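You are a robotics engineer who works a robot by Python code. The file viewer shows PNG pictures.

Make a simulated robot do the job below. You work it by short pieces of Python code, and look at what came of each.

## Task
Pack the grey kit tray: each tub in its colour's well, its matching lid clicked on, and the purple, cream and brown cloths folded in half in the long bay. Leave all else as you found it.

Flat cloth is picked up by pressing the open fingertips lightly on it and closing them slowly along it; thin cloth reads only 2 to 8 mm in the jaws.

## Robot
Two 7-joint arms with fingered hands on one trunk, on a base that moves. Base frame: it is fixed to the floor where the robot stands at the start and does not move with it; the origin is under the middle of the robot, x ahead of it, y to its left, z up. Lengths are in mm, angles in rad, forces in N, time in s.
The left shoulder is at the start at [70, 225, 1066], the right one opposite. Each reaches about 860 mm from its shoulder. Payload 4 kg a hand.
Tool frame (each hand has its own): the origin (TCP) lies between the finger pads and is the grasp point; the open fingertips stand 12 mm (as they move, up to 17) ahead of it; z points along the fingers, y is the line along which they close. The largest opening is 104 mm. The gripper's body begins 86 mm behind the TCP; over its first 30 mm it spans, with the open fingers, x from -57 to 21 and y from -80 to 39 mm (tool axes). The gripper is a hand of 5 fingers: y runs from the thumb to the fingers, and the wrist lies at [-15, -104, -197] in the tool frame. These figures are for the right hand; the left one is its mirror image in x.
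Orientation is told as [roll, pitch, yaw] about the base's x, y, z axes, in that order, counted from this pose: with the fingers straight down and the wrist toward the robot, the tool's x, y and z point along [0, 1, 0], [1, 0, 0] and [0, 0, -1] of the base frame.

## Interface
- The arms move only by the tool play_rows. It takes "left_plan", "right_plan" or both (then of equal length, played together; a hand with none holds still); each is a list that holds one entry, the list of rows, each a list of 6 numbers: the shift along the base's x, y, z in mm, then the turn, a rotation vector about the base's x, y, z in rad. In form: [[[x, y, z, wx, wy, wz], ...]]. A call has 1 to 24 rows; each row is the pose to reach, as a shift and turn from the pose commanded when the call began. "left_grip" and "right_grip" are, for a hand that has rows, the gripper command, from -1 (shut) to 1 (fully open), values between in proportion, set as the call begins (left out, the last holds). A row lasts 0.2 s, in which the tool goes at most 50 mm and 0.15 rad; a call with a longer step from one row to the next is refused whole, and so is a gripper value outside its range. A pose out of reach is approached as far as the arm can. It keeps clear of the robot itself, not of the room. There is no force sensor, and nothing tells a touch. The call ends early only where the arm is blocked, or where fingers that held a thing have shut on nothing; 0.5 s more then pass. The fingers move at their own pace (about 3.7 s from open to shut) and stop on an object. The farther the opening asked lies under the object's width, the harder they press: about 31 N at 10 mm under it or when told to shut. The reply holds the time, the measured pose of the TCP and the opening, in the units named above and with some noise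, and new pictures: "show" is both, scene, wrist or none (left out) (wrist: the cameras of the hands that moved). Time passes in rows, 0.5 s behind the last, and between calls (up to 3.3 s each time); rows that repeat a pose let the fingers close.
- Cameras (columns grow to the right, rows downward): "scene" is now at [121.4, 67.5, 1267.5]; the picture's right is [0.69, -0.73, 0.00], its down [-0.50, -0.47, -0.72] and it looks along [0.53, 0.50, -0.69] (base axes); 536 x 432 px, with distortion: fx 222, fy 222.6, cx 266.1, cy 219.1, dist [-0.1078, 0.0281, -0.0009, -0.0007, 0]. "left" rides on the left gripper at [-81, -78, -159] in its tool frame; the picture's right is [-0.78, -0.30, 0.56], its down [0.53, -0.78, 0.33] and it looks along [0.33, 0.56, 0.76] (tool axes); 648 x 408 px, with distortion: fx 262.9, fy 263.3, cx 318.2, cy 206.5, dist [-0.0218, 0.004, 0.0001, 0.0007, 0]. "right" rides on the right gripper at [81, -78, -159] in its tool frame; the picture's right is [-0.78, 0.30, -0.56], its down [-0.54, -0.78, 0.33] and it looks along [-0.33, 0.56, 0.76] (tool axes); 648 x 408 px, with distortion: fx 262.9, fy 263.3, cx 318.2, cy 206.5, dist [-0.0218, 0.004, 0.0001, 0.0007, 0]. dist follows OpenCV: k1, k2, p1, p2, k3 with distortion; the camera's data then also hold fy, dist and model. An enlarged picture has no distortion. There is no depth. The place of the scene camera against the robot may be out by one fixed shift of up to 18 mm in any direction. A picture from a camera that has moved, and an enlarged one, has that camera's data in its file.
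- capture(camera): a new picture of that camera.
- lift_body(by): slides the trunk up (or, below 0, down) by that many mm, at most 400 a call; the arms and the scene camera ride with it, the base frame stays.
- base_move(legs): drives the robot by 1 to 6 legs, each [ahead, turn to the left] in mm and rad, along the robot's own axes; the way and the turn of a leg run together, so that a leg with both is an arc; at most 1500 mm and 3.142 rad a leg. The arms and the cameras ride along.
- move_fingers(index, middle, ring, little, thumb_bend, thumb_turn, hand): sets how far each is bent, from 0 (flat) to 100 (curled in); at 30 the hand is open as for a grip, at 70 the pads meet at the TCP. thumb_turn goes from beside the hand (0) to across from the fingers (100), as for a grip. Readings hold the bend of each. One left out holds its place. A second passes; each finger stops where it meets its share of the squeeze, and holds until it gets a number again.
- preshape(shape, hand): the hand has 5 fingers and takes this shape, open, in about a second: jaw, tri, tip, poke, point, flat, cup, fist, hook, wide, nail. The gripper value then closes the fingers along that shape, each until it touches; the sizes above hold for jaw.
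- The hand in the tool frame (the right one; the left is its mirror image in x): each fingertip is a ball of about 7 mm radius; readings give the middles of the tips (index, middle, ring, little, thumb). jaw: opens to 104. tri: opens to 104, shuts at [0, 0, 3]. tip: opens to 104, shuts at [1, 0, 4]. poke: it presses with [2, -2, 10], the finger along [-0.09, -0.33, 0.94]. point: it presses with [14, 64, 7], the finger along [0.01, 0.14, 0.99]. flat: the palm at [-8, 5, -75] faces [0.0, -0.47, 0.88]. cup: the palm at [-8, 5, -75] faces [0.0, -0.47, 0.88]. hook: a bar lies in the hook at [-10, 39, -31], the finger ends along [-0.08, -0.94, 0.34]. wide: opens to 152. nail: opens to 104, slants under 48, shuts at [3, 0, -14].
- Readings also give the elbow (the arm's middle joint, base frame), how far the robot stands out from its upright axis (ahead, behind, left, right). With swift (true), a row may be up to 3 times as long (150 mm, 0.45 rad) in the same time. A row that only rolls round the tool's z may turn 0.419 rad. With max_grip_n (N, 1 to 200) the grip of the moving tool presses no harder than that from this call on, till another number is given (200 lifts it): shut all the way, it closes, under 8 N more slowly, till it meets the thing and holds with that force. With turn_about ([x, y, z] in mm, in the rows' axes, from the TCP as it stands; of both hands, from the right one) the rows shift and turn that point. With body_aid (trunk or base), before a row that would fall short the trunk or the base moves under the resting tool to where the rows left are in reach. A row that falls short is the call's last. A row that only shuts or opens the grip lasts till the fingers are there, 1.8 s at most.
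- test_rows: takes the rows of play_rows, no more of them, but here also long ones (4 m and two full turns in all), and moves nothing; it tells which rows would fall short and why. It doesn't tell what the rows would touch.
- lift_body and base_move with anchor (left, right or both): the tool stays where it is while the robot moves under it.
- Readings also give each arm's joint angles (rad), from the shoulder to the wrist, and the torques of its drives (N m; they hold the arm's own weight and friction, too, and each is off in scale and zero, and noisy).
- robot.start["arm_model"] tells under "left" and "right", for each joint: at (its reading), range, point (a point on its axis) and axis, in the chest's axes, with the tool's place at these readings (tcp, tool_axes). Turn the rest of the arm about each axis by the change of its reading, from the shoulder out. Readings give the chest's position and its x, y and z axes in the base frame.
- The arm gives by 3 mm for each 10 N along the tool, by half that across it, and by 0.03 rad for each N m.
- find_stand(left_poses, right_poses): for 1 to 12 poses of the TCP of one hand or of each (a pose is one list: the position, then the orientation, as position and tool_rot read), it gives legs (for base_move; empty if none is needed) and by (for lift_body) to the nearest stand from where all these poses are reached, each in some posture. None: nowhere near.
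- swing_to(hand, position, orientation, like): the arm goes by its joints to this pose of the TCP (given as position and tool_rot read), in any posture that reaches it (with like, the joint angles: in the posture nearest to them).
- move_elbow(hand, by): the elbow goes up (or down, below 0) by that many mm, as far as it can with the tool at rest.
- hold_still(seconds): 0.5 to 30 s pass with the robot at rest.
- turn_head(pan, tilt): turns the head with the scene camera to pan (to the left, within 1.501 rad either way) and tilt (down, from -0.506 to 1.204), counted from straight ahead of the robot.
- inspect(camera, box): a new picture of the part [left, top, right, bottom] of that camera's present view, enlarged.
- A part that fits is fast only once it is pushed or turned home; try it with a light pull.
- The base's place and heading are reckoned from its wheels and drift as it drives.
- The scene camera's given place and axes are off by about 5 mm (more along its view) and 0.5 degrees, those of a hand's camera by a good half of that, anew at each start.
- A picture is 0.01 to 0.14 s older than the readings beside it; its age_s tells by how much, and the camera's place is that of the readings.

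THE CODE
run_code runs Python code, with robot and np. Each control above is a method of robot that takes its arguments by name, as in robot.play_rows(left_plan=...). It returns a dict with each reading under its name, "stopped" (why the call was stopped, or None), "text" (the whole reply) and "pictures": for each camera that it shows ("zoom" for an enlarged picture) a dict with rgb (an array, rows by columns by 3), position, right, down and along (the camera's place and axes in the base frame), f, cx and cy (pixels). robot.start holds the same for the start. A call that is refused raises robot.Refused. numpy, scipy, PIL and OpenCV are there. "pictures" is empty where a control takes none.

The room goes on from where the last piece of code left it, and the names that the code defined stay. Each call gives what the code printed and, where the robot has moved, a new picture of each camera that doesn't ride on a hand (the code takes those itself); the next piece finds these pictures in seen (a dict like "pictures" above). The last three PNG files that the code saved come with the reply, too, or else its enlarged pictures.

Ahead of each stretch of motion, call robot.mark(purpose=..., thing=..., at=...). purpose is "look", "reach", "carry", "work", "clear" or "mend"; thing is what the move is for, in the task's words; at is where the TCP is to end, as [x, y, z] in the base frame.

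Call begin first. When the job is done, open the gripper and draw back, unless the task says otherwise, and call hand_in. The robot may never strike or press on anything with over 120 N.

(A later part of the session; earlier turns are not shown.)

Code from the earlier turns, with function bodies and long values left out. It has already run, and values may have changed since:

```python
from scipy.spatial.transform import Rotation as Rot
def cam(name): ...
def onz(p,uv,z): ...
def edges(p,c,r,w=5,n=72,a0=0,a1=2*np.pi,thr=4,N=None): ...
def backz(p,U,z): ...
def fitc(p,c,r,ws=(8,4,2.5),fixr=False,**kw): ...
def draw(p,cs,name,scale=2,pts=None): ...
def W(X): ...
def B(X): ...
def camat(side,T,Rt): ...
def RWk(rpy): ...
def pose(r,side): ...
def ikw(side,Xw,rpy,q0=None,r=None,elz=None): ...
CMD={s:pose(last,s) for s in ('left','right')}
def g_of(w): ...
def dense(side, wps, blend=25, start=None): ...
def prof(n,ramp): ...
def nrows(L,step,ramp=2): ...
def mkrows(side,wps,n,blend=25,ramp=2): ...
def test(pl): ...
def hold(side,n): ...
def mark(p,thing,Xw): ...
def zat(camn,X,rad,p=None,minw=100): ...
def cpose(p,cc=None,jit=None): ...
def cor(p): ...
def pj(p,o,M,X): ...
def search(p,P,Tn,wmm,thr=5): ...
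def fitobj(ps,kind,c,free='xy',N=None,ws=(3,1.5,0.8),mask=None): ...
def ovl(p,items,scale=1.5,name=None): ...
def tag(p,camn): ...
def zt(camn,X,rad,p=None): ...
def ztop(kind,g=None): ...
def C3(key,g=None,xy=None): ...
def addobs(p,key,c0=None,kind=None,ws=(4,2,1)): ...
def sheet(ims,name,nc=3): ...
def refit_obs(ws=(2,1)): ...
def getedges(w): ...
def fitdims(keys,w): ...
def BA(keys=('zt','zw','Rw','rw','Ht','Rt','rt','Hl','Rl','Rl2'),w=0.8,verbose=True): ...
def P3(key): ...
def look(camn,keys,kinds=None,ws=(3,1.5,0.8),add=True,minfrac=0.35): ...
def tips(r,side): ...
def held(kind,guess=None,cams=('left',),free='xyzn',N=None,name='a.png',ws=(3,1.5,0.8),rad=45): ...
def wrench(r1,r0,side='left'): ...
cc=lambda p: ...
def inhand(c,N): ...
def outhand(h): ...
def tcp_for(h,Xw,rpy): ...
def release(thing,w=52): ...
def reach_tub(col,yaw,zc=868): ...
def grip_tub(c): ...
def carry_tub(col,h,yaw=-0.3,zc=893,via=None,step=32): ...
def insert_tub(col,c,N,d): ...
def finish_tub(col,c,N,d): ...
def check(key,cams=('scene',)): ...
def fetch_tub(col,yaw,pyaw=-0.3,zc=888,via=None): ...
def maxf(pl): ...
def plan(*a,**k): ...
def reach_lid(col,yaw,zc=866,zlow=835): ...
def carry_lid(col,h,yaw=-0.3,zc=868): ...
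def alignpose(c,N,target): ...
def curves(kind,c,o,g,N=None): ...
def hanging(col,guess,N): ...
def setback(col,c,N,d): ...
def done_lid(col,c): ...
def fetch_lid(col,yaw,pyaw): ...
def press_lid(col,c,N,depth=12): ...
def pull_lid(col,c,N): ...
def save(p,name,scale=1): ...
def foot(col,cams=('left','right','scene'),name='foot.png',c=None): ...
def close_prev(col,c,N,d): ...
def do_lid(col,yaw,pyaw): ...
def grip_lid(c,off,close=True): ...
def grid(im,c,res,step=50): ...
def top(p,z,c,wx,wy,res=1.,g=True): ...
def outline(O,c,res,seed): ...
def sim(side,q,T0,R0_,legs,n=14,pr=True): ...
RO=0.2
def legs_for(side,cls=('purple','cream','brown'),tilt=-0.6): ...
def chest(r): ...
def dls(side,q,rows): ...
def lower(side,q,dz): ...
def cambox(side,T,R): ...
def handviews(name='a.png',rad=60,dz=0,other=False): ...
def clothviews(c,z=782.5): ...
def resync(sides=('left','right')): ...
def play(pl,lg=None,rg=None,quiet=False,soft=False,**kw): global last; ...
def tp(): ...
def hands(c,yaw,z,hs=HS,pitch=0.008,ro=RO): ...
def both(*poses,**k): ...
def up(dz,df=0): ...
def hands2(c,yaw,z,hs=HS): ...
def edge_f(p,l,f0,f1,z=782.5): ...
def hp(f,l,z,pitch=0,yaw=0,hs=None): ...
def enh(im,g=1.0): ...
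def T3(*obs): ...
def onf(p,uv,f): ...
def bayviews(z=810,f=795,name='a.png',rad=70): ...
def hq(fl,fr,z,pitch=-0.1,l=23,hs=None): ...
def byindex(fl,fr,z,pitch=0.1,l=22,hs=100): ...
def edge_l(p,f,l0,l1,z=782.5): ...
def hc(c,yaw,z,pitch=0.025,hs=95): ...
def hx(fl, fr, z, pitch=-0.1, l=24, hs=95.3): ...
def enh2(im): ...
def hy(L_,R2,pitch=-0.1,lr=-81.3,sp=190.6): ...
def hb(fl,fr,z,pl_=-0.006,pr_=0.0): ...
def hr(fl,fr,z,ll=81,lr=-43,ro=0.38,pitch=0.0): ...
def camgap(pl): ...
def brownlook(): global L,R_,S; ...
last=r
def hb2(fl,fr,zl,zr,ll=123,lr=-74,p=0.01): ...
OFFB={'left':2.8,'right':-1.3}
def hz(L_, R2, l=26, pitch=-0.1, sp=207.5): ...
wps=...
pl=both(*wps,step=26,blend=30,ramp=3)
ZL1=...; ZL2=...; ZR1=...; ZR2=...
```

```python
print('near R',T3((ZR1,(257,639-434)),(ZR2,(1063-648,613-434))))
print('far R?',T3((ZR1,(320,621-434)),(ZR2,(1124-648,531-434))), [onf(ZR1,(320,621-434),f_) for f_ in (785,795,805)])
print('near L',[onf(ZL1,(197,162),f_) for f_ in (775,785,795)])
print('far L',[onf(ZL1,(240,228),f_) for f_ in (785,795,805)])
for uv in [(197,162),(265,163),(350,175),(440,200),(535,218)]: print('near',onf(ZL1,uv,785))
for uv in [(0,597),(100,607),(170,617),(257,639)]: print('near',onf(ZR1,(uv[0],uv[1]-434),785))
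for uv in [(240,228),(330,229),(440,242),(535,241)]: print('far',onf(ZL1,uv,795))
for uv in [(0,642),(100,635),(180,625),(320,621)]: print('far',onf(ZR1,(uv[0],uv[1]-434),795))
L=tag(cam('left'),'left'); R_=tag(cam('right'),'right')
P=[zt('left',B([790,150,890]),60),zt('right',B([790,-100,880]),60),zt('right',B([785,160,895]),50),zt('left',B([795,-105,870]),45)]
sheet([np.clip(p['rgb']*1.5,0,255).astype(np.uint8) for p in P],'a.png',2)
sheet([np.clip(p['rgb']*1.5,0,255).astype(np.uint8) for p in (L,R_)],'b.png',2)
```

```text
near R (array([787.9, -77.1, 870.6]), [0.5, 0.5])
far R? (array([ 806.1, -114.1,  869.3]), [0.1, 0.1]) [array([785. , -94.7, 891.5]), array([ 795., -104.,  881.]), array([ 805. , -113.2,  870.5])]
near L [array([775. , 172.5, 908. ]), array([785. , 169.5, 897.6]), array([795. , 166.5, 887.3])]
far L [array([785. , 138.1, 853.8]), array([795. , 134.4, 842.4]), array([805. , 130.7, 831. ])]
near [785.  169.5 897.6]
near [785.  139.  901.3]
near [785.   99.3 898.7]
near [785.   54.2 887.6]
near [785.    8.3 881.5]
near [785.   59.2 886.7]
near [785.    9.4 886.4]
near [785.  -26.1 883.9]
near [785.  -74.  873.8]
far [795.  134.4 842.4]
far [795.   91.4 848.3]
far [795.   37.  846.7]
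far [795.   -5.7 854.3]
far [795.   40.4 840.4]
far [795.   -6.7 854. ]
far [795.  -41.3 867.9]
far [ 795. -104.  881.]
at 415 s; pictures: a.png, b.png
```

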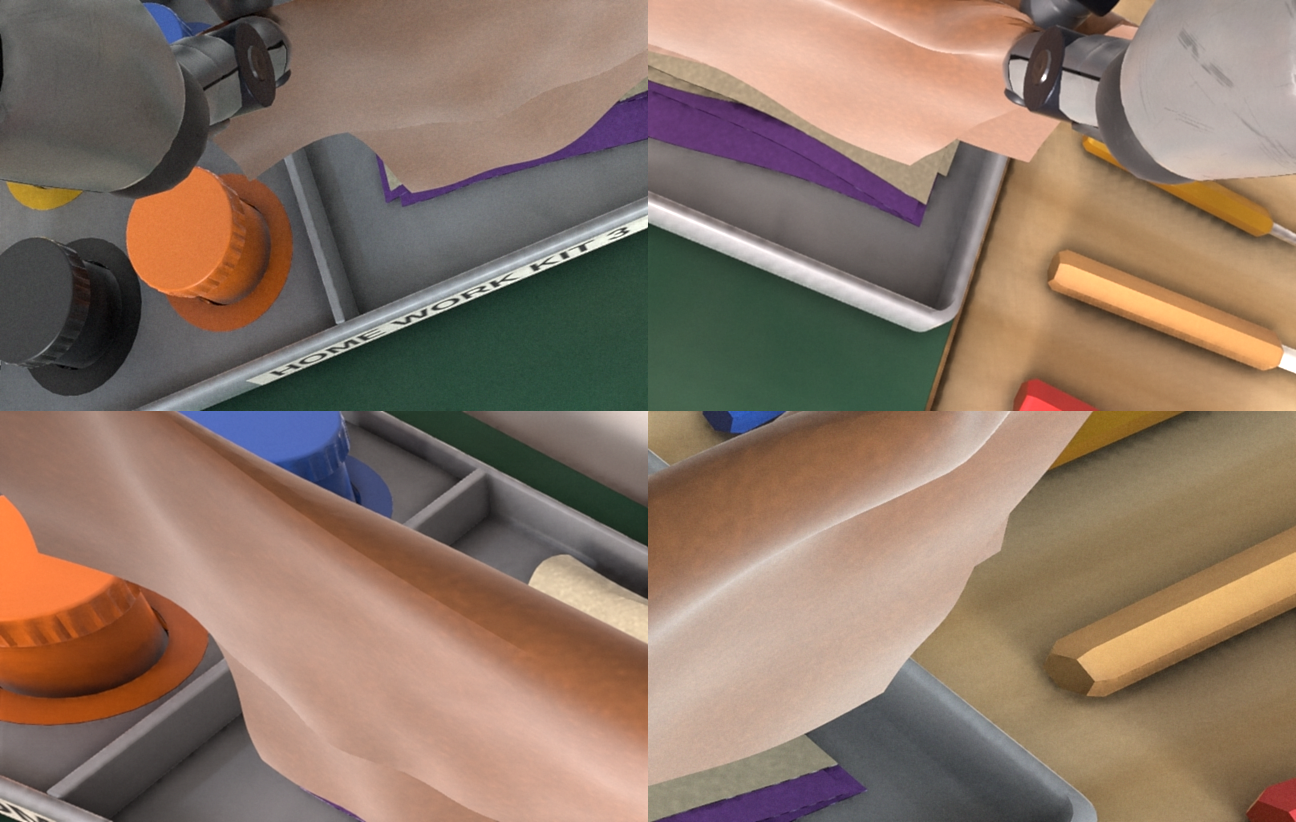

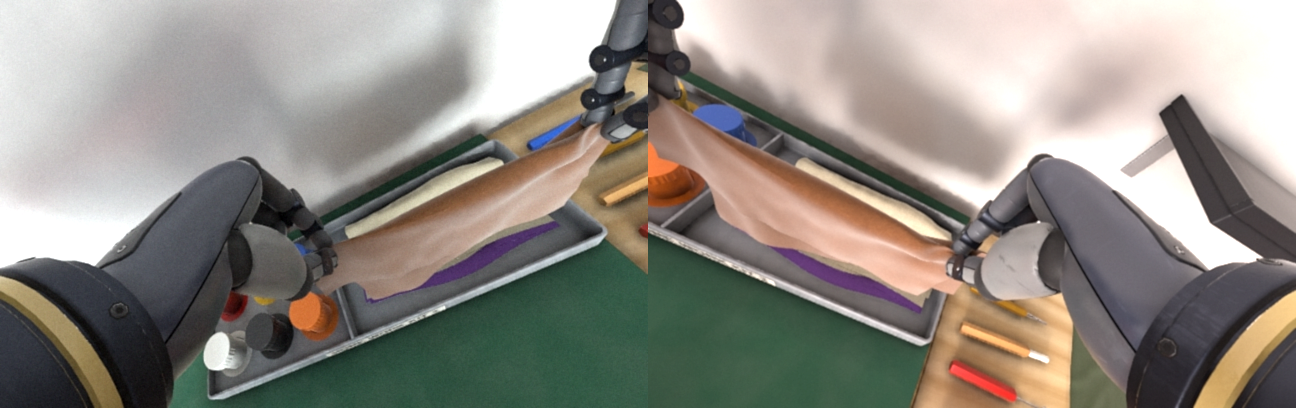

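```python
print('near L',T3((ZL1,(197,162)),(P[0],(247,180))))
print('far L',T3((ZL1,(240,228)),(P[0],(409,194))))
X=tips(last,'right')[[0,4]].mean(0)
Q=[zt('left',X+[0,0,-8],28),zt('right',X+[0,0,-8],28),zt('scene',X+[0,0,-15],28),zt('left',X+[0,0,-40],60)]
sheet([np.clip(p['rgb']*1.5,0,255).astype(np.uint8) for p in Q],'a.png',2)
```

```text
near L (array([795.3, 168.1, 889.5]), [2.2, 2.2])
far L (array([791.1, 132.8, 843.5]), [3.2, 3.2])
at 415 s; pictures: a.png
```

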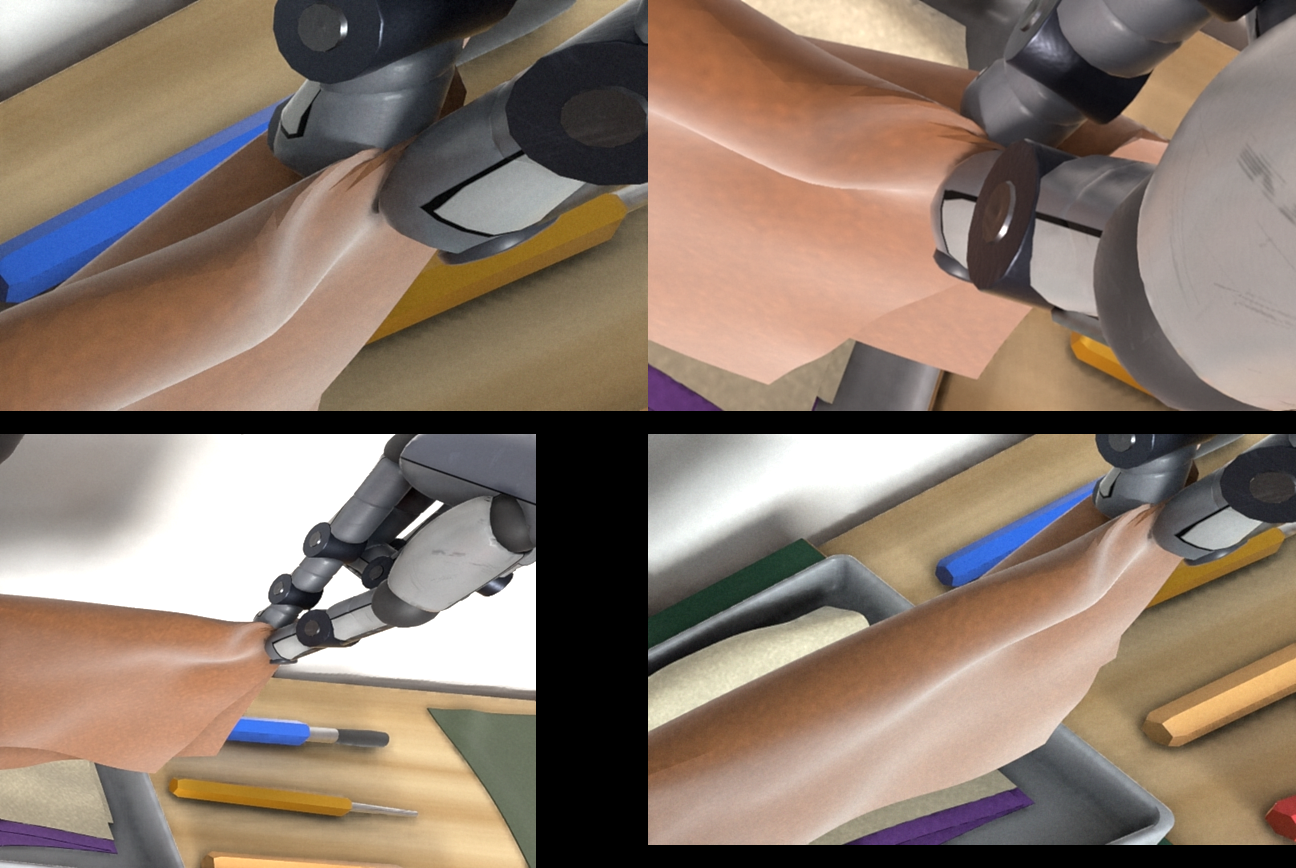

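```python
T0=W(CMD['right'][0]); piv=W(tips(last,'right')[[0,4]].mean(0)); offt=np.array(last['right_fingertips'])[[0,4]].mean(0)
def rpose(rpy,p=piv): return (p-W(RWk(rpy)@offt),rpy)
wp=[rpose([RO,0.65,0])]
sim('right',last['right_joint angles'],*CMD['right'],[('tip',wp)])
pl=plan(right=wp,step=45,ramp=2); print(len(pl['right'])); test(pl); print(camgap({'left':0*pl['right'],'right':pl['right']}))
```

```text
r tip            [ 1.75  0.88 -1.78  1.1  -1.28  1.52 -2.8 ] elbow [ 518. -181. 1188.] minz 1163.0 err 0.0 tight []
8
every row is in reach
right fingertips at the last pose, as now bent (base frame): [[767.0, 220.0, 968.0], [804.0, 210.0, 1020.0], [809.0, 195.0, 1024.0], [815.0, 183.0, 1026.0], [758.0, 214.0, 976.0]]
[46. 46. 46. 46. 46. 46. 46. 46.]
at 415 s; pictures: scene
```

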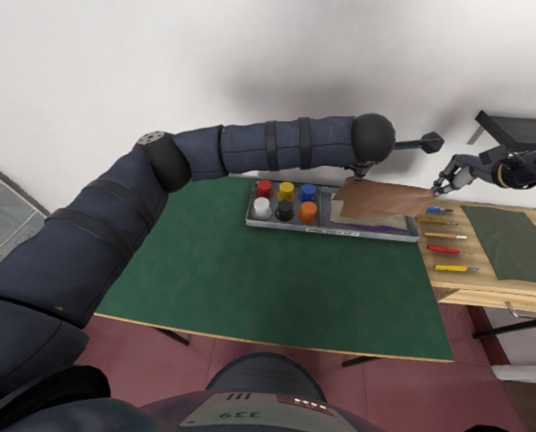

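```python
mark('mend','brown cloth',W(CMD['right'][0]+pl['right'][-1,:3]))
r=play(pl,soft=True); tp()
X=tips(last,'right')[[0,4]].mean(0)
Q=[zt('left',X+[0,0,-8],28),zt('right',X+[0,0,-8],40),zt('scene',X+[0,0,-50],70),zt('left',X+[0,0,-50],70)]
sheet([np.clip(p['rgb']*1.5,0,255).astype(np.uint8) for p in Q],'a.png',2)
```

```text
right at [792.1 -79.3 973.8] err [-0.2 -0.6 -0.2] [ 0.002 -0.002 -0.003] w 0.0 elbow [ 516. -182. 1187.] t 416.9
  left index/thumb [[794.9, 128.9, 987.4], [781.5, 129.1, 985.3]] [70. 71.]
  right index/thumb [[793.2, -77.2, 967.1], [783.3, -79.7, 975.7]] [67. 70.]
at 418 s; pictures: scene, a.png
```

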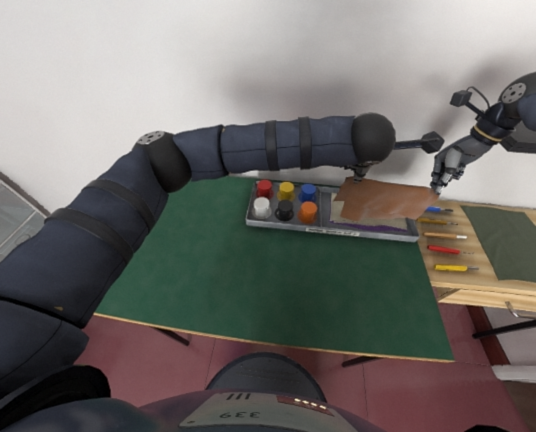

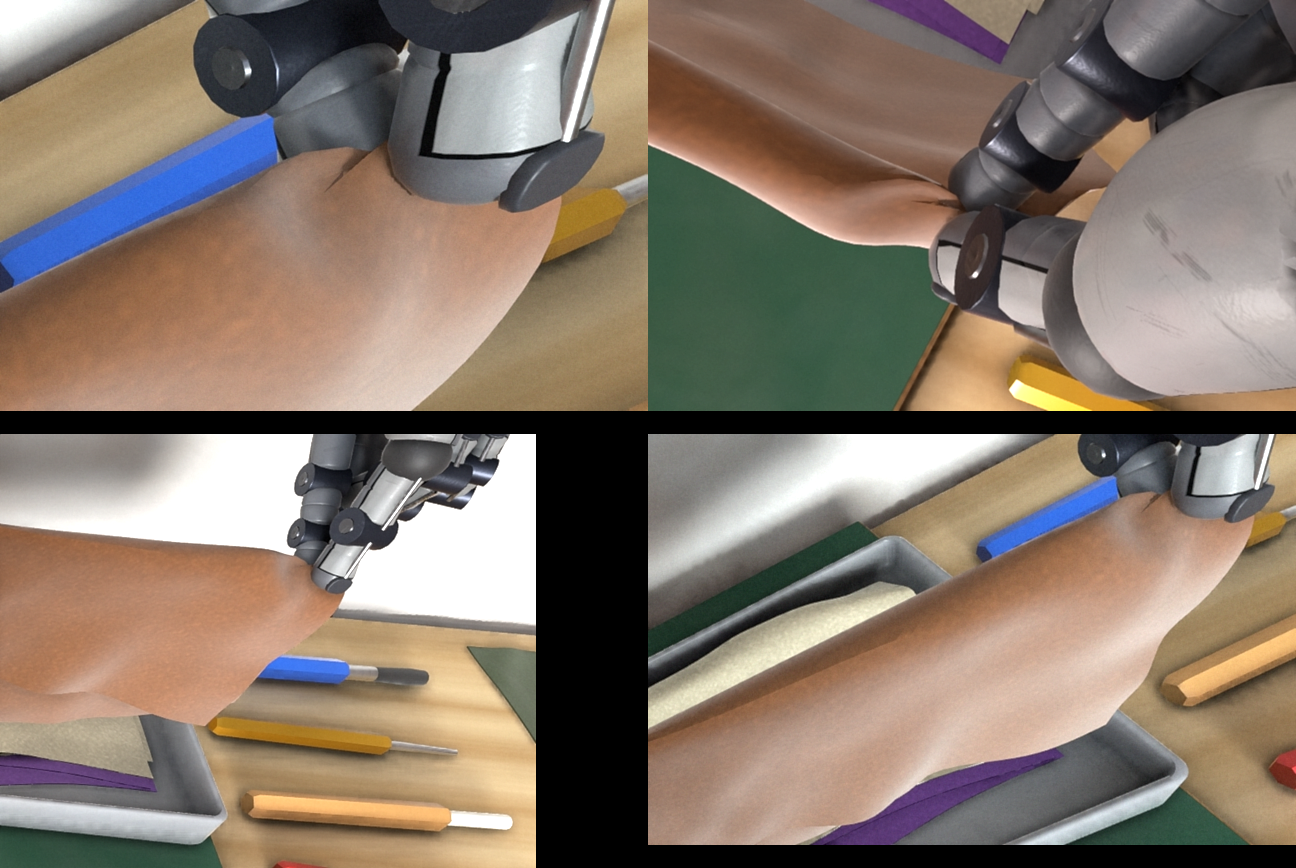

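```python
print('far R?',T3((Q[2],(240,703-434)),(Q[1],(1030-648,80))))
print('near R',T3((Q[2],(207,726-434)),(Q[3],(1107-648,725-434))))
R_=tag(cam('right'),'right')
Q2=[zt('right',X+[0,0,-60],70),zt('right',X+B([8,-8,-8]),22),zt('scene',B([795,-95,860]),40),R_]
sheet([np.clip(p['rgb']*1.5,0,255).astype(np.uint8) for p in Q2],'a.png',2)
```

```text
far R? (array([ 803. , -101.4,  865.3]), [4.8, 4.8])
near R (array([776.2, -77.8, 872.6]), [0.0, 0.0])
at 418 s; pictures: a.png
```

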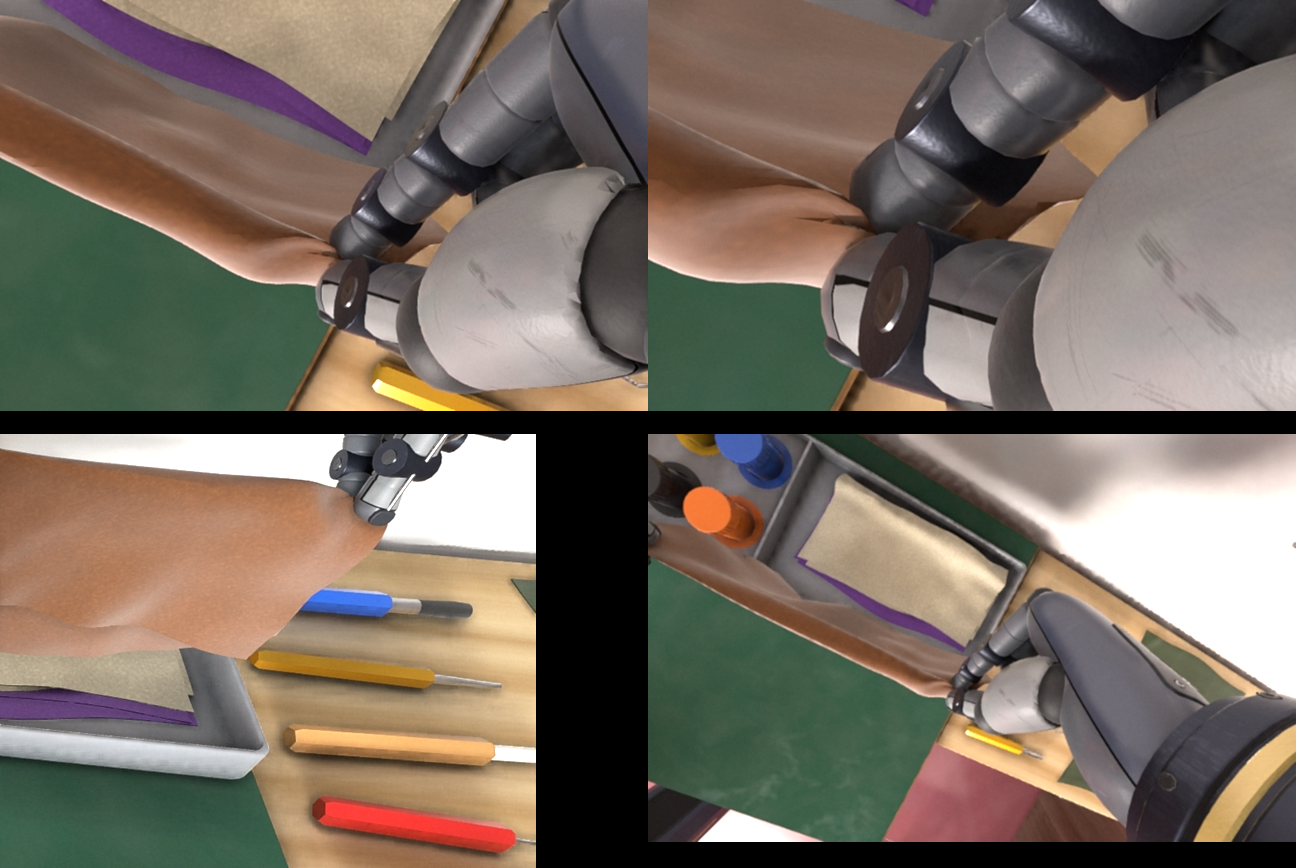

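```python
for z_ in (835,850,865):
    print(z_,'right',[W(onz(cor(Q2[0]),uv,z_))[:2].round().tolist() for uv in [(40,20),(160,85),(270,135),(370,168)]])
    print(z_,'scene',[W(onz(cor(Q2[2]),(uv[0],uv[1]-434),z_))[:2].round().tolist() for uv in [(0,655),(90,652),(180,648),(277,632)]])
```

```text
835 right [[791.0, 50.0], [790.0, -3.0], [792.0, -52.0], [799.0, -97.0]]
835 scene [[795.0, 29.0], [804.0, -21.0], [814.0, -72.0], [833.0, -131.0]]
850 right [[793.0, 47.0], [792.0, -4.0], [794.0, -52.0], [800.0, -94.0]]
850 scene [[782.0, 37.0], [791.0, -12.0], [800.0, -61.0], [819.0, -118.0]]
865 right [[795.0, 43.0], [794.0, -6.0], [796.0, -51.0], [802.0, -91.0]]
865 scene [[769.0, 45.0], [777.0, -2.0], [786.0, -50.0], [805.0, -105.0]]
at 418 s; pictures: none, as the robot has not moved
```

```python
OT={s_:np.array(last[s_+'_fingertips'])[[0,4]].mean(0) for s_ in ('left','right')}
def pp(pL,pR,pitch=-0.1,ro=RO,yawL=0,yawR=0):
    # pinch points -> TCP poses
    o={}
    for s_,p,rpy in (('left',pL,[-ro,pitch,yawL]),('right',pR,[ro,pitch,yawR])):
        o[s_]=(np.array(p,float)-W(RWk(rpy)@OT[s_]),rpy)
    return o
def pz(L_,R2,l,sp=206.5,**k):
    d=np.sqrt(sp**2-(L_[0]-R2[0])**2-(L_[1]-R2[1])**2)
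    return pp([L_[0],l+d/2,L_[1]],[R2[0],l-d/2,R2[1]],**k)
wps=[pz((730,990),(730,965),40,pitch=0.05),pz((612,945),(612,905),60,pitch=0.0),pz((605,928),(605,887),60,pitch=0),pz((645,908),(640,868),60,pitch=0),pz((705,850),(692,818),60,pitch=0,ro=0.24),
     pp([705,155,824],[697,-42,808],0,0.27),pp([655,116,812],[697,-42,806],0,0.3),pp([648,114,800],[697,-42,806],0,0.3)]
for s_ in ('left','right'):
    sim(s_,last[s_+'_joint angles'],*CMD[s_],[(str(i),[w[s_]]) for i,w in enumerate(wps)])
pl=both(*wps,step=32,blend=14,ramp=2); print(len(pl['left']),camgap(pl))
def spans(pl):
    o=[]
    for i in range(len(pl['left'])):
        X={s_:CMD[s_][0]+pl[s_][i,:3]+Rot.from_rotvec(pl[s_][i,3:]).as_matrix()@CMD[s_][1]@OT[s_] for s_ in pl}
        o.append(np.linalg.norm(X['left']-X['right']))
    return np.round(o)
print(spans(pl))
```

```text
l 0              [ 1.47  0.03 -1.35  1.65  0.88 -1.6   1.58] elbow [ 618.  501. 1121.] minz 1121.0 err 0.1 tight []
l 1              [ 1.37  0.04 -1.48  2.06  0.75 -1.8   1.92] elbow [ 613.  504. 1088.] minz 1088.0 err 0.1 tight []
l 2              [ 1.35  0.04 -1.52  2.07  0.71 -1.8   1.95] elbow [ 611.  503. 1078.] minz 1078.0 err 0.1 tight []
l 3              [ 1.33  0.08 -1.54  1.97  0.68 -1.67  1.87] elbow [ 610.  518. 1074.] minz 1074.0 err 0.2 tight []
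l 4              [ 1.26  0.13 -1.61  1.78  0.58 -1.42  1.78] elbow [ 602.  535. 1049.] minz 1049.0 err 0.1 tight []
l 5              [ 1.21  0.13 -1.64  1.74  0.52 -1.35  1.81] elbow [ 596.  534. 1033.] minz 1033.0 err 0.1 tight []
l 6              [ 1.15  0.02 -1.68  1.76  0.44 -1.43  1.92] elbow [ 589.  498. 1013.] minz 1013.0 err 0.1 tight []
l 7              [ 1.13  0.01 -1.7   1.76  0.41 -1.43  1.94] elbow [ 585.  495. 1006.] minz 1006.0 err 0.2 tight []
r 0              [ 1.79  1.42 -1.76  1.97 -1.73  0.98 -2.45] elbow [ 364. -264. 1162.] minz 1162.0 err 0.1 tight []
r 1              [ 1.68  1.75 -1.88  2.4  -2.07  0.85 -2.27] elbow [ 255. -270. 1140.] minz 1140.0 err 0.2 tight [(4, 0.12)]
r 2              [ 1.65  1.76 -1.93  2.4  -2.15  0.8  -2.23] elbow [ 251. -269. 1140.] minz 1140.0 err 0.1 tight [(4, 0.11)]
r 3              [ 1.64  1.63 -1.97  2.29 -2.2   0.74 -2.17] elbow [ 294. -272. 1143.] minz 1140.0 err 0.2 tight [(4, 0.12)]
r 4              [ 1.56  1.44 -2.03  2.05 -2.26  0.55 -2.07] elbow [ 358. -266. 1141.] minz 1141.0 err 0.1 tight []
r 5              [ 1.54  1.42 -2.05  2.01 -2.25  0.49 -2.07] elbow [ 364. -264. 1139.] minz 1139.0 err 0.2 tight []
r 6              [ 1.53  1.42 -2.05  1.99 -2.21  0.45 -2.09] elbow [ 363. -264. 1139.] minz 1139.0 err 0.1 tight []
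r 7              [ 1.53  1.42 -2.05  1.99 -2.21  0.45 -2.09] elbow [ 363. -264. 1139.] minz 1139.0 err 0.1 tight []
17 [47. 50. 54. 56. 58. 60. 61. 58. 53. 50. 48. 49. 50. 43. 32. 31. 35.]
[209. 212. 219. 224. 230. 238. 246. 241. 220. 211. 213. 221. 213. 188. 169. 164. 164.]
at 418 s; pictures: none, as the robot has not moved
```

```python
from scipy.ndimage import uniform_filter1d
RPY={'left':[-RO,-0.12,0],'right':[RO,0.65,0]}
for s_ in RPY: print(np.abs(RWk(RPY[s_])-CMD[s_][1]).max())
def V(pL,pR,pitch=-0.1,ro=RO,pitchR=None): return np.r_[pL,pR,-ro,pitch,0,ro,pitch if pitchR is None else pitchR,0].astype(float)
def VZ(L_,R2,l,sp=206.5,**k):
    d=np.sqrt(sp**2-(L_[0]-R2[0])**2-(L_[1]-R2[1])**2); return V([L_[0],l+d/2,L_[1]],[R2[0],l-d/2,R2[1]],**k)
def sync(ws,step=25,blend=10,ramp=2,spmax=207.5):
    v0=np.r_[W(CMD['left'][0]+CMD['left'][1]@OT['left']),W(CMD['right'][0]+CMD['right'][1]@OT['right']),RPY['left'],RPY['right']]
    Wp=np.array([v0]+list(ws)); D=np.diff(Wp,axis=0)
    seg=np.max([np.linalg.norm(D[:,3*i:3*i+3],axis=1)*(1 if i<2 else 260) for i in range(4)],0); s=np.r_[0,np.cumsum(seg)]
    u=np.arange(-2*blend,s[-1]+2*blend+.5,0.5); Q=np.stack([np.interp(u,s,Wp[:,k]) for k in range(12)],1)
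    Q=uniform_filter1d(Q,int(4*blend)|1,axis=0,mode='nearest')
    ds=np.max([np.linalg.norm(np.diff(Q[:,3*i:3*i+3],axis=0),axis=1)*(1 if i<2 else 260) for i in range(4)],0)+1e-9; s2=np.r_[0,np.cumsum(ds)]
    n=nrows(s2[-1],step,ramp); uu=prof(n,ramp)[0]*s2[-1]; Q=np.stack([np.interp(uu,s2,Q[:,k]) for k in range(12)],1)
    out={'left':[],'right':[]}
    for q in Q:
        d=q[:3]-q[3:6]
        if np.linalg.norm(d)>spmax:
            e=d[1]-np.sqrt(spmax**2-d[0]**2-d[2]**2); q[1]-=e/2; q[4]+=e/2
        for s_,p,rpy in (('left',q[:3],q[6:9]),('right',q[3:6],q[9:12])):
            R=RWk(list(rpy)); out[s_].append(np.r_[B(p)-R@OT[s_]-CMD[s_][0],Rot.from_matrix(R@CMD[s_][1].T).as_rotvec()])
    global _nextrpy; _nextrpy={'left':list(Q[-1,6:9]),'right':list(Q[-1,9:12])}
    return {k:np.array(v) for k,v in out.items()}
def go(pl,**k):
    r=play(pl,soft=True,**k); RPY.update(_nextrpy); return r
ws=[VZ((725,990),(725,962),42,pitch=0.0,pitchR=0.2),VZ((622,950),(622,910),60,pitch=0.0),VZ((612,928),(612,887),60,pitch=0),VZ((650,908),(645,868),60,pitch=0),VZ((710,850),(697,818),60,pitch=0,ro=0.24),V([710,158,826],[702,-42,808],0,0.27)]
pl=sync(ws,step=28,blend=10); print(len(pl['left']),camgap(pl),spans(pl)); test(pl)
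```

```text
4.440892098500626e-16
7.771561172376096e-16
17 [46. 45. 45. 45. 44. 44. 43. 43. 42. 42. 42. 42. 47. 53. 58. 64. 67.] [207. 207. 207. 207. 207. 206. 206. 206. 206. 206. 206. 206. 206. 206. 206. 203. 201.]
every row is in reach
left fingertips at the last pose, as now bent (base frame): [[608.0, 410.0, 826.0], [588.0, 430.0, 882.0], [580.0, 446.0, 883.0], [574.0, 458.0, 885.0], [596.0, 406.0, 826.0]]
right fingertips at the last pose, as now bent (base frame): [[674.0, 222.0, 808.0], [677.0, 195.0, 867.0], [681.0, 178.0, 868.0], [686.0, 166.0, 870.0], [663.0, 215.0, 808.0]]
at 418 s; pictures: scene
```

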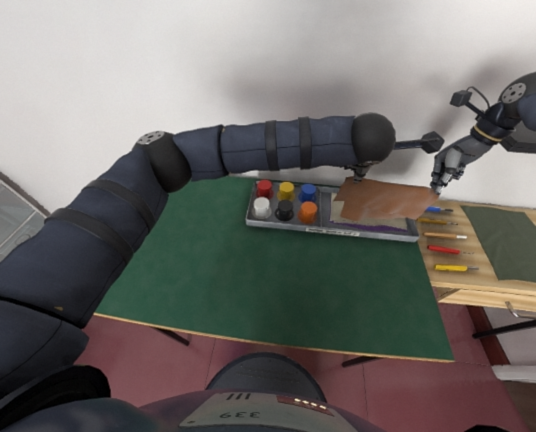

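```python
mark('mend','brown cloth',[706,58,820])
r=go(pl); tp()
L,R_,S=clothviews((660,60))
```

```text
left at [707.7 160.  827.2] err [ 0.3  0.3 -0.1] [ 0.003  0.003 -0.002] w 7.6 elbow [ 598.  537. 1039.] t 421.5
right at [704.2 -44.  811.8] err [ 0.5 -0.9 -0.4] [0.002 0.    0.002] w 0.0 elbow [ 368. -263. 1140.] t 421.5
  left index/thumb [[717.0, 156.9, 826.0], [704.5, 159.4, 826.5]] [70. 72.]
  right index/thumb [[709.0, -41.6, 807.3], [696.0, -44.2, 808.0]] [68. 70.]
at 422 s; pictures: scene, a.png, b.png
```

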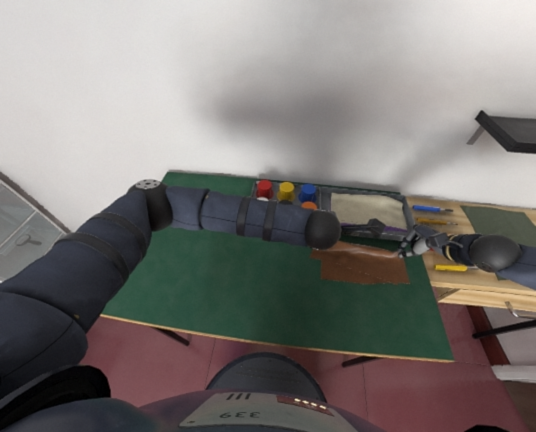

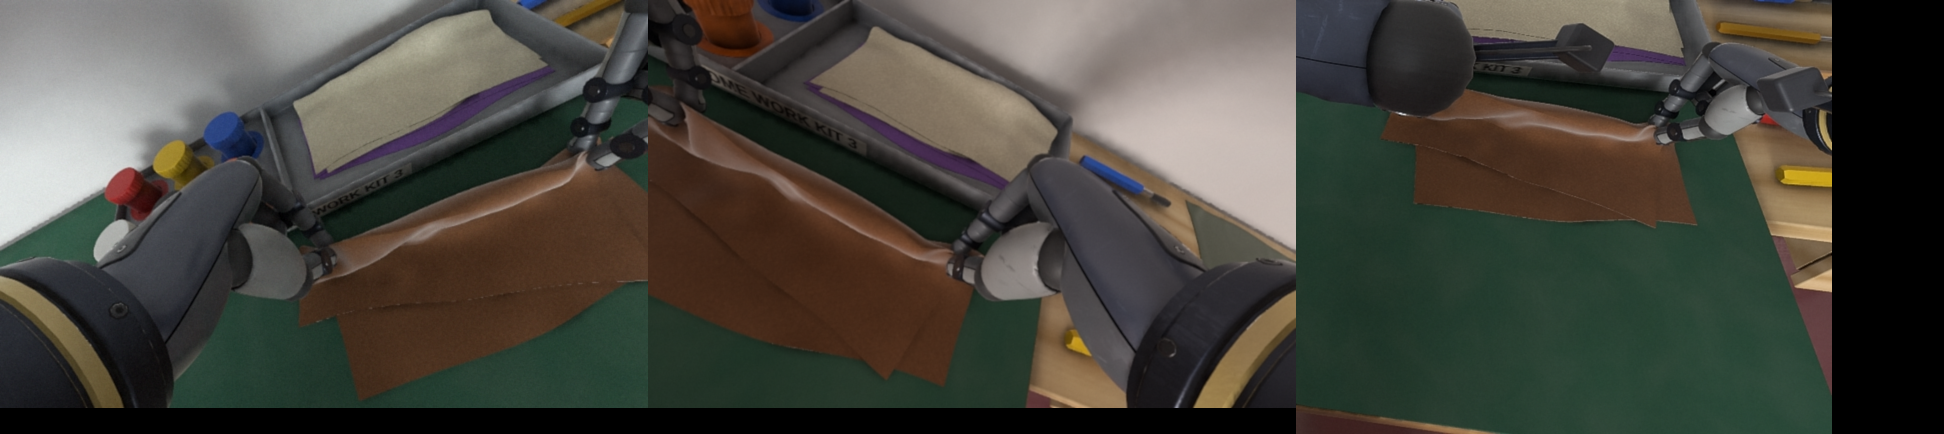

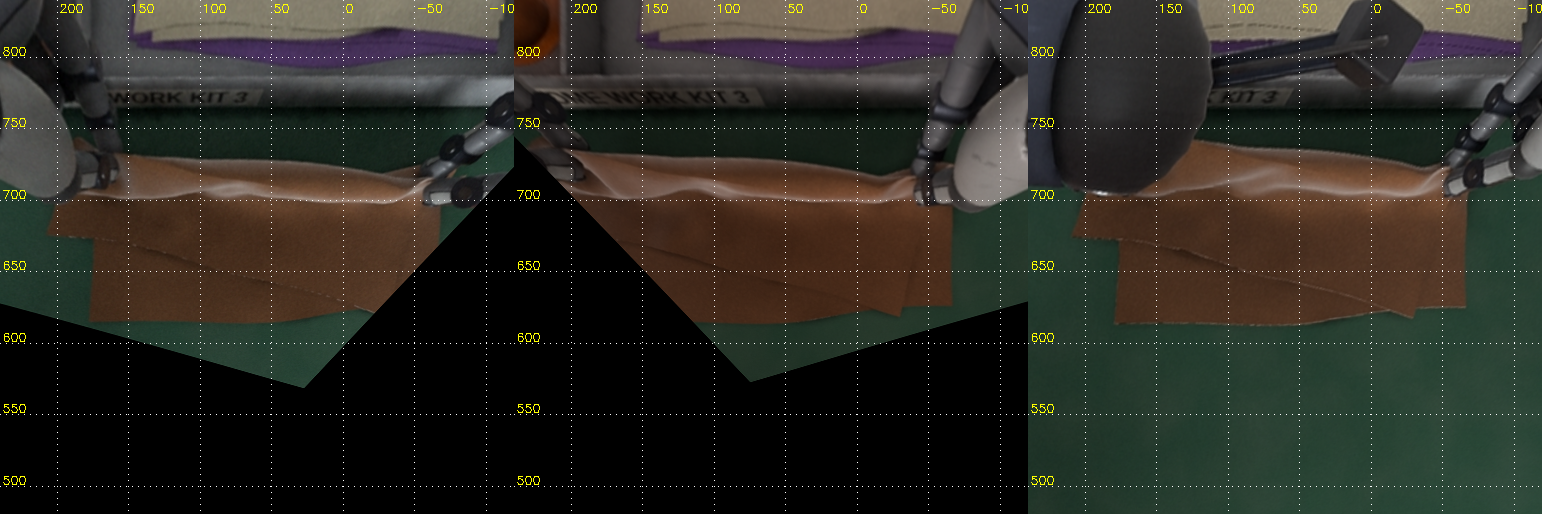

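```python
print(RPY,OT)
print(tp())
```

```text
{'left': [np.float64(-0.26999999999999863), np.float64(-2.711245861965702e-16), np.float64(0.0)], 'right': [np.float64(0.26999999999999863), np.float64(-2.2001370914827797e-15), np.float64(0.0)]} {'left': array([-1.35,  2.6 ,  1.7 ]), 'right': array([-0.05, -1.65,  4.3 ])}
  left index/thumb [[717.0, 156.9, 826.0], [704.5, 159.4, 826.5]] [70. 72.]
  right index/thumb [[709.0, -41.6, 807.3], [696.0, -44.2, 808.0]] [68. 70.]
None
at 422 s; pictures: none, as the robot has not moved
```

```python
L,R_,S=clothviews((660,60))
handviews('c.png',rad=60,other=True)
```

```text
at 428 s; pictures: a.png, b.png, c.png
```

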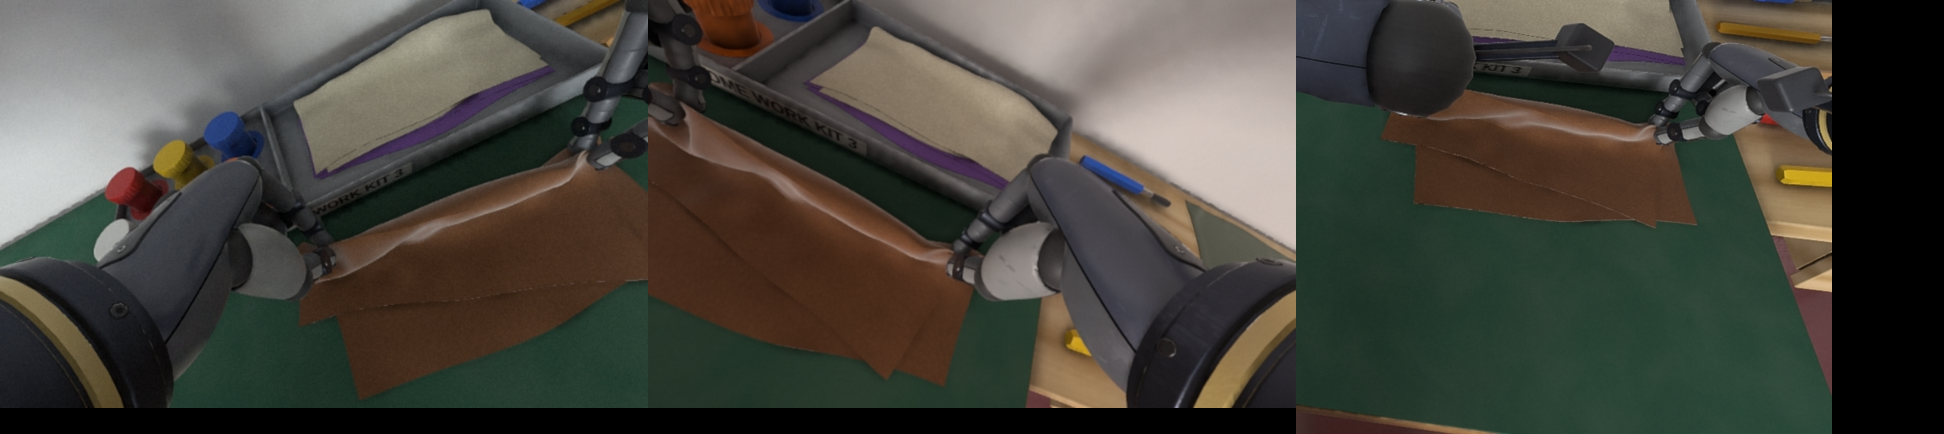

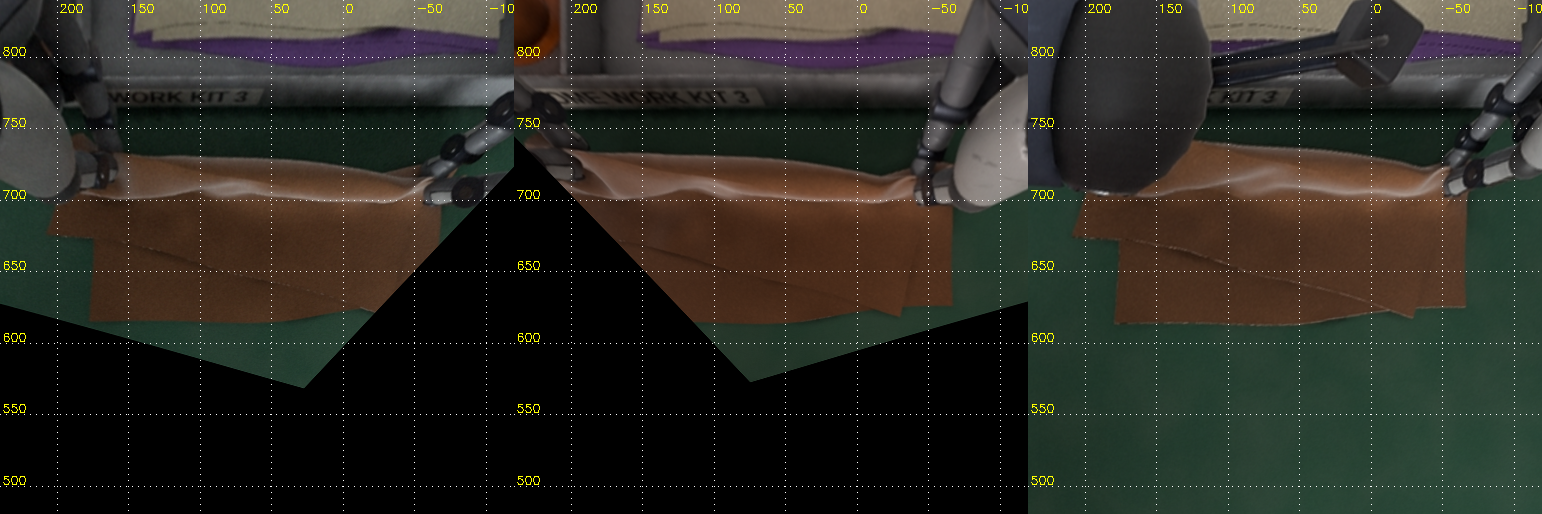

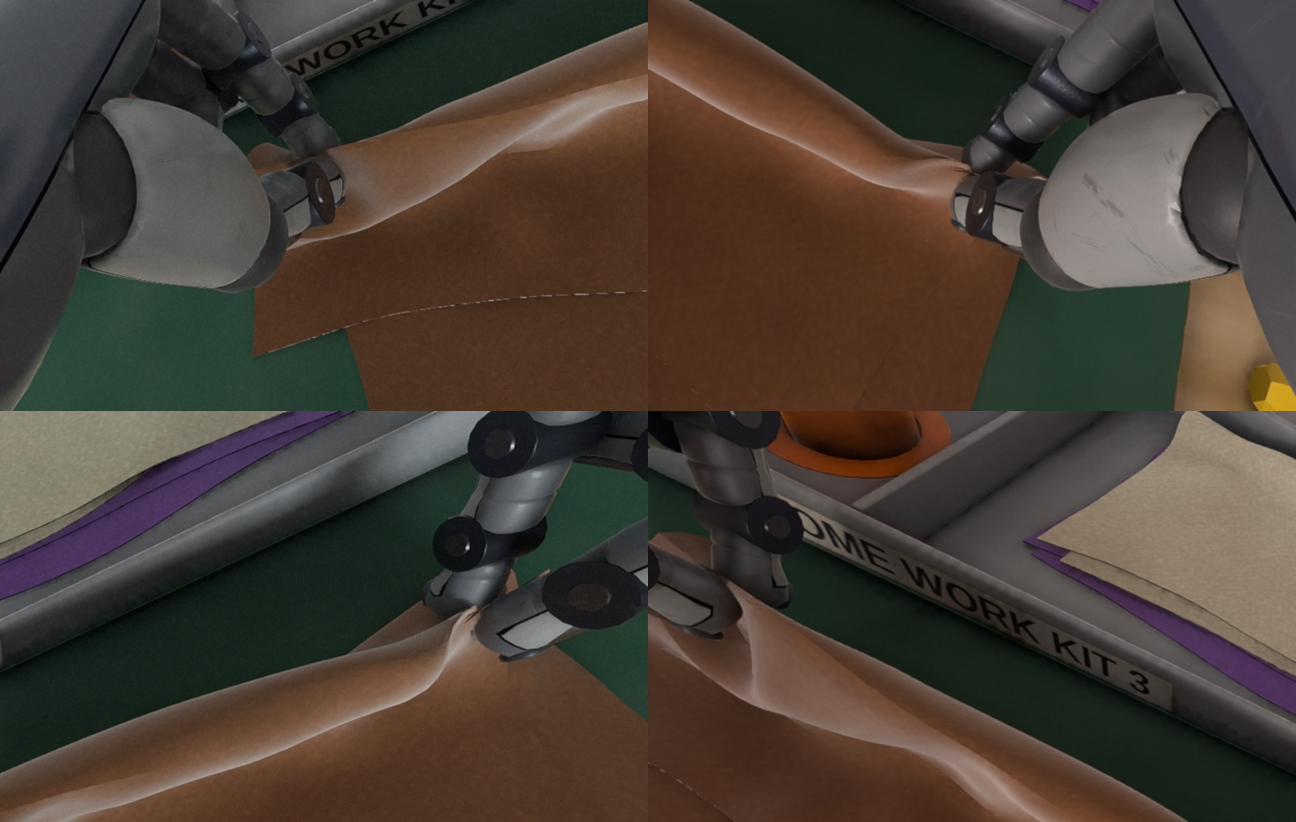

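```python
X=B([712,-45,800])
P=[zt('left',X,32),zt('right',X,32),zt('scene',X,45)]
sheet([enh(p['rgb']) for p in P],'a.png',3)
for p in P: print(W(p['position']).round(), p['f'])
```

```text
[ 630.  123. 1002.] 1453.9
[625.  -8. 988.] 1358.0
[ 359.  295. 1339.] 1172.0
at 430 s; pictures: a.png
```

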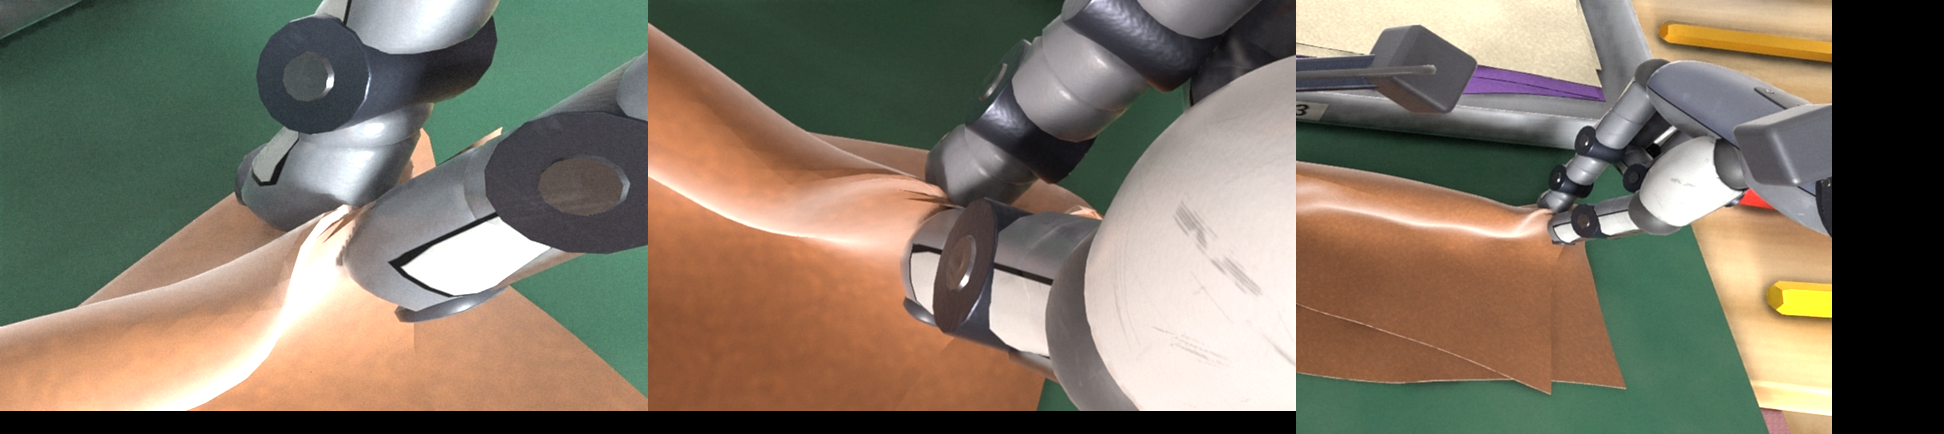

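```python
print(T3((P[0],(424,129)),(P[1],(397,178))))
print(T3((P[0],(500,128)),(P[1],(440,210))))
print('right tips',W(tips(last,'right')).round(1))
print('left tips',W(tips(last,'left')).round(1))
def VV(pL,pR,rl,rr): return np.r_[pL,pR,rl,rr].astype(float)
pR0=[702.5,-43,807.7]
pl=sync([VV([672,132,822],pR0,[-0.29,0,0],[0.27,0,0]),VV([640,116,806],pR0,[-0.3,0,0],[0.27,0,0])],step=18)
print(len(pl['left']),camgap(pl)); print(test(pl))
```

```text
(array([708.6, -49.1, 816.1]), [1.1, 1.1])
(array([706.3, -56.4, 814.9]), [2.1, 2.1])
right tips [[709.  -41.6 807.3]
 [702.5 -68.6 865.9]
 [699.8 -85.  867.7]
 [699.4 -99.1 869. ]
 [696.  -44.2 808. ]]
left tips [[717.  156.9 826. ]
 [706.7 183.9 882.2]
 [703.9 200.9 883.3]
 [702.5 214.1 884.6]
 [704.5 159.4 826.5]]
7 [65. 59. 52. 44. 38. 34. 32.]
every row is in reach
left fingertips at the last pose, as now bent (base frame): [[559.0, 344.0, 806.0], [538.0, 367.0, 861.0], [530.0, 383.0, 862.0], [524.0, 395.0, 863.0], [547.0, 343.0, 806.0]]
right fingertips at the last pose, as now bent (base frame): [[675.0, 222.0, 807.0], [678.0, 194.0, 866.0], [682.0, 177.0, 868.0], [687.0, 165.0, 869.0], [664.0, 215.0, 808.0]]
{'stopped': None, 'text': 'every row is in reach\nleft fingertips at the last pose, as now bent (base frame): [[559.0, 344.0, 806.0], [538.0, 367.0, 861.0], [530.0, 383.0, 862.0], [524.0, 395.0, 863.0], [547.0, 343.0, 806.0]]\nright fingertips at the last pose, as now bent (base frame): [[675.0, 222.0, 807.0], [678.0, 194.0, 866.0], [682.0, 177.0, 868.0], [687.0, 165.0, 869.0], [664.0, 215.0, 808.0]]', 'every row is in reach': '', 'left fingertips at the last pose, as now bent (base frame)': [[559.0, 344.0, 806.0], [538.0, 367.0, 861.0], [530.0, 383.0, 862.0], [524.0, 395.0, 863.0], [547.0, 343.0, 806.0]], 'right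 fingertips at the last pose, as now bent (base frame)': [[675.0, 222.0, 807.0], [678.0, 194.0, 866.0], [682.0, 177.0, 868.0], [687.0, 165.0, 869.0], [664.0, 215.0, 808.0]], 'pictures': {}}
at 430 s; pictures: scene
```

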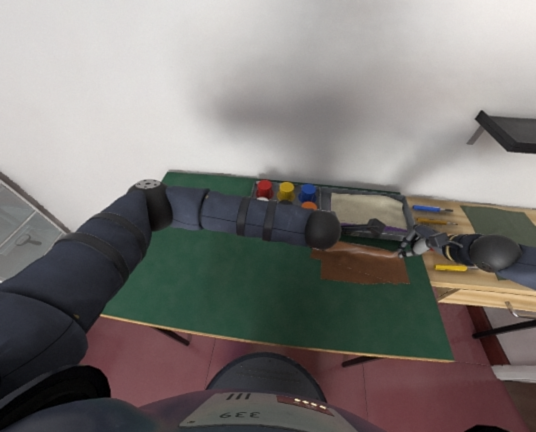

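```python
pl=sync([VV([710.7,158,826],[712,-44,838],[-0.27,0,0],[0.27,0,0])],step=14)
mark('mend','brown cloth',[712,-44,838])
go({'right':pl['right']})
X=B([712,-48,820])
P=[zt('left',X,55),zt('right',X,55),zt('scene',X,75)]
sheet([enh(p['rgb']) for p in P],'c.png',3)
L,R_,S=clothviews((660,60))
```

```text
right at [713.9 -45.8 842.6] err [ 0.2 -0.7  0.4] [ 0.002 -0.002  0.003] w 0.0 elbow [ 363. -264. 1145.] t 431.3
at 431 s; pictures: scene, c.png, a.png, b.png
```

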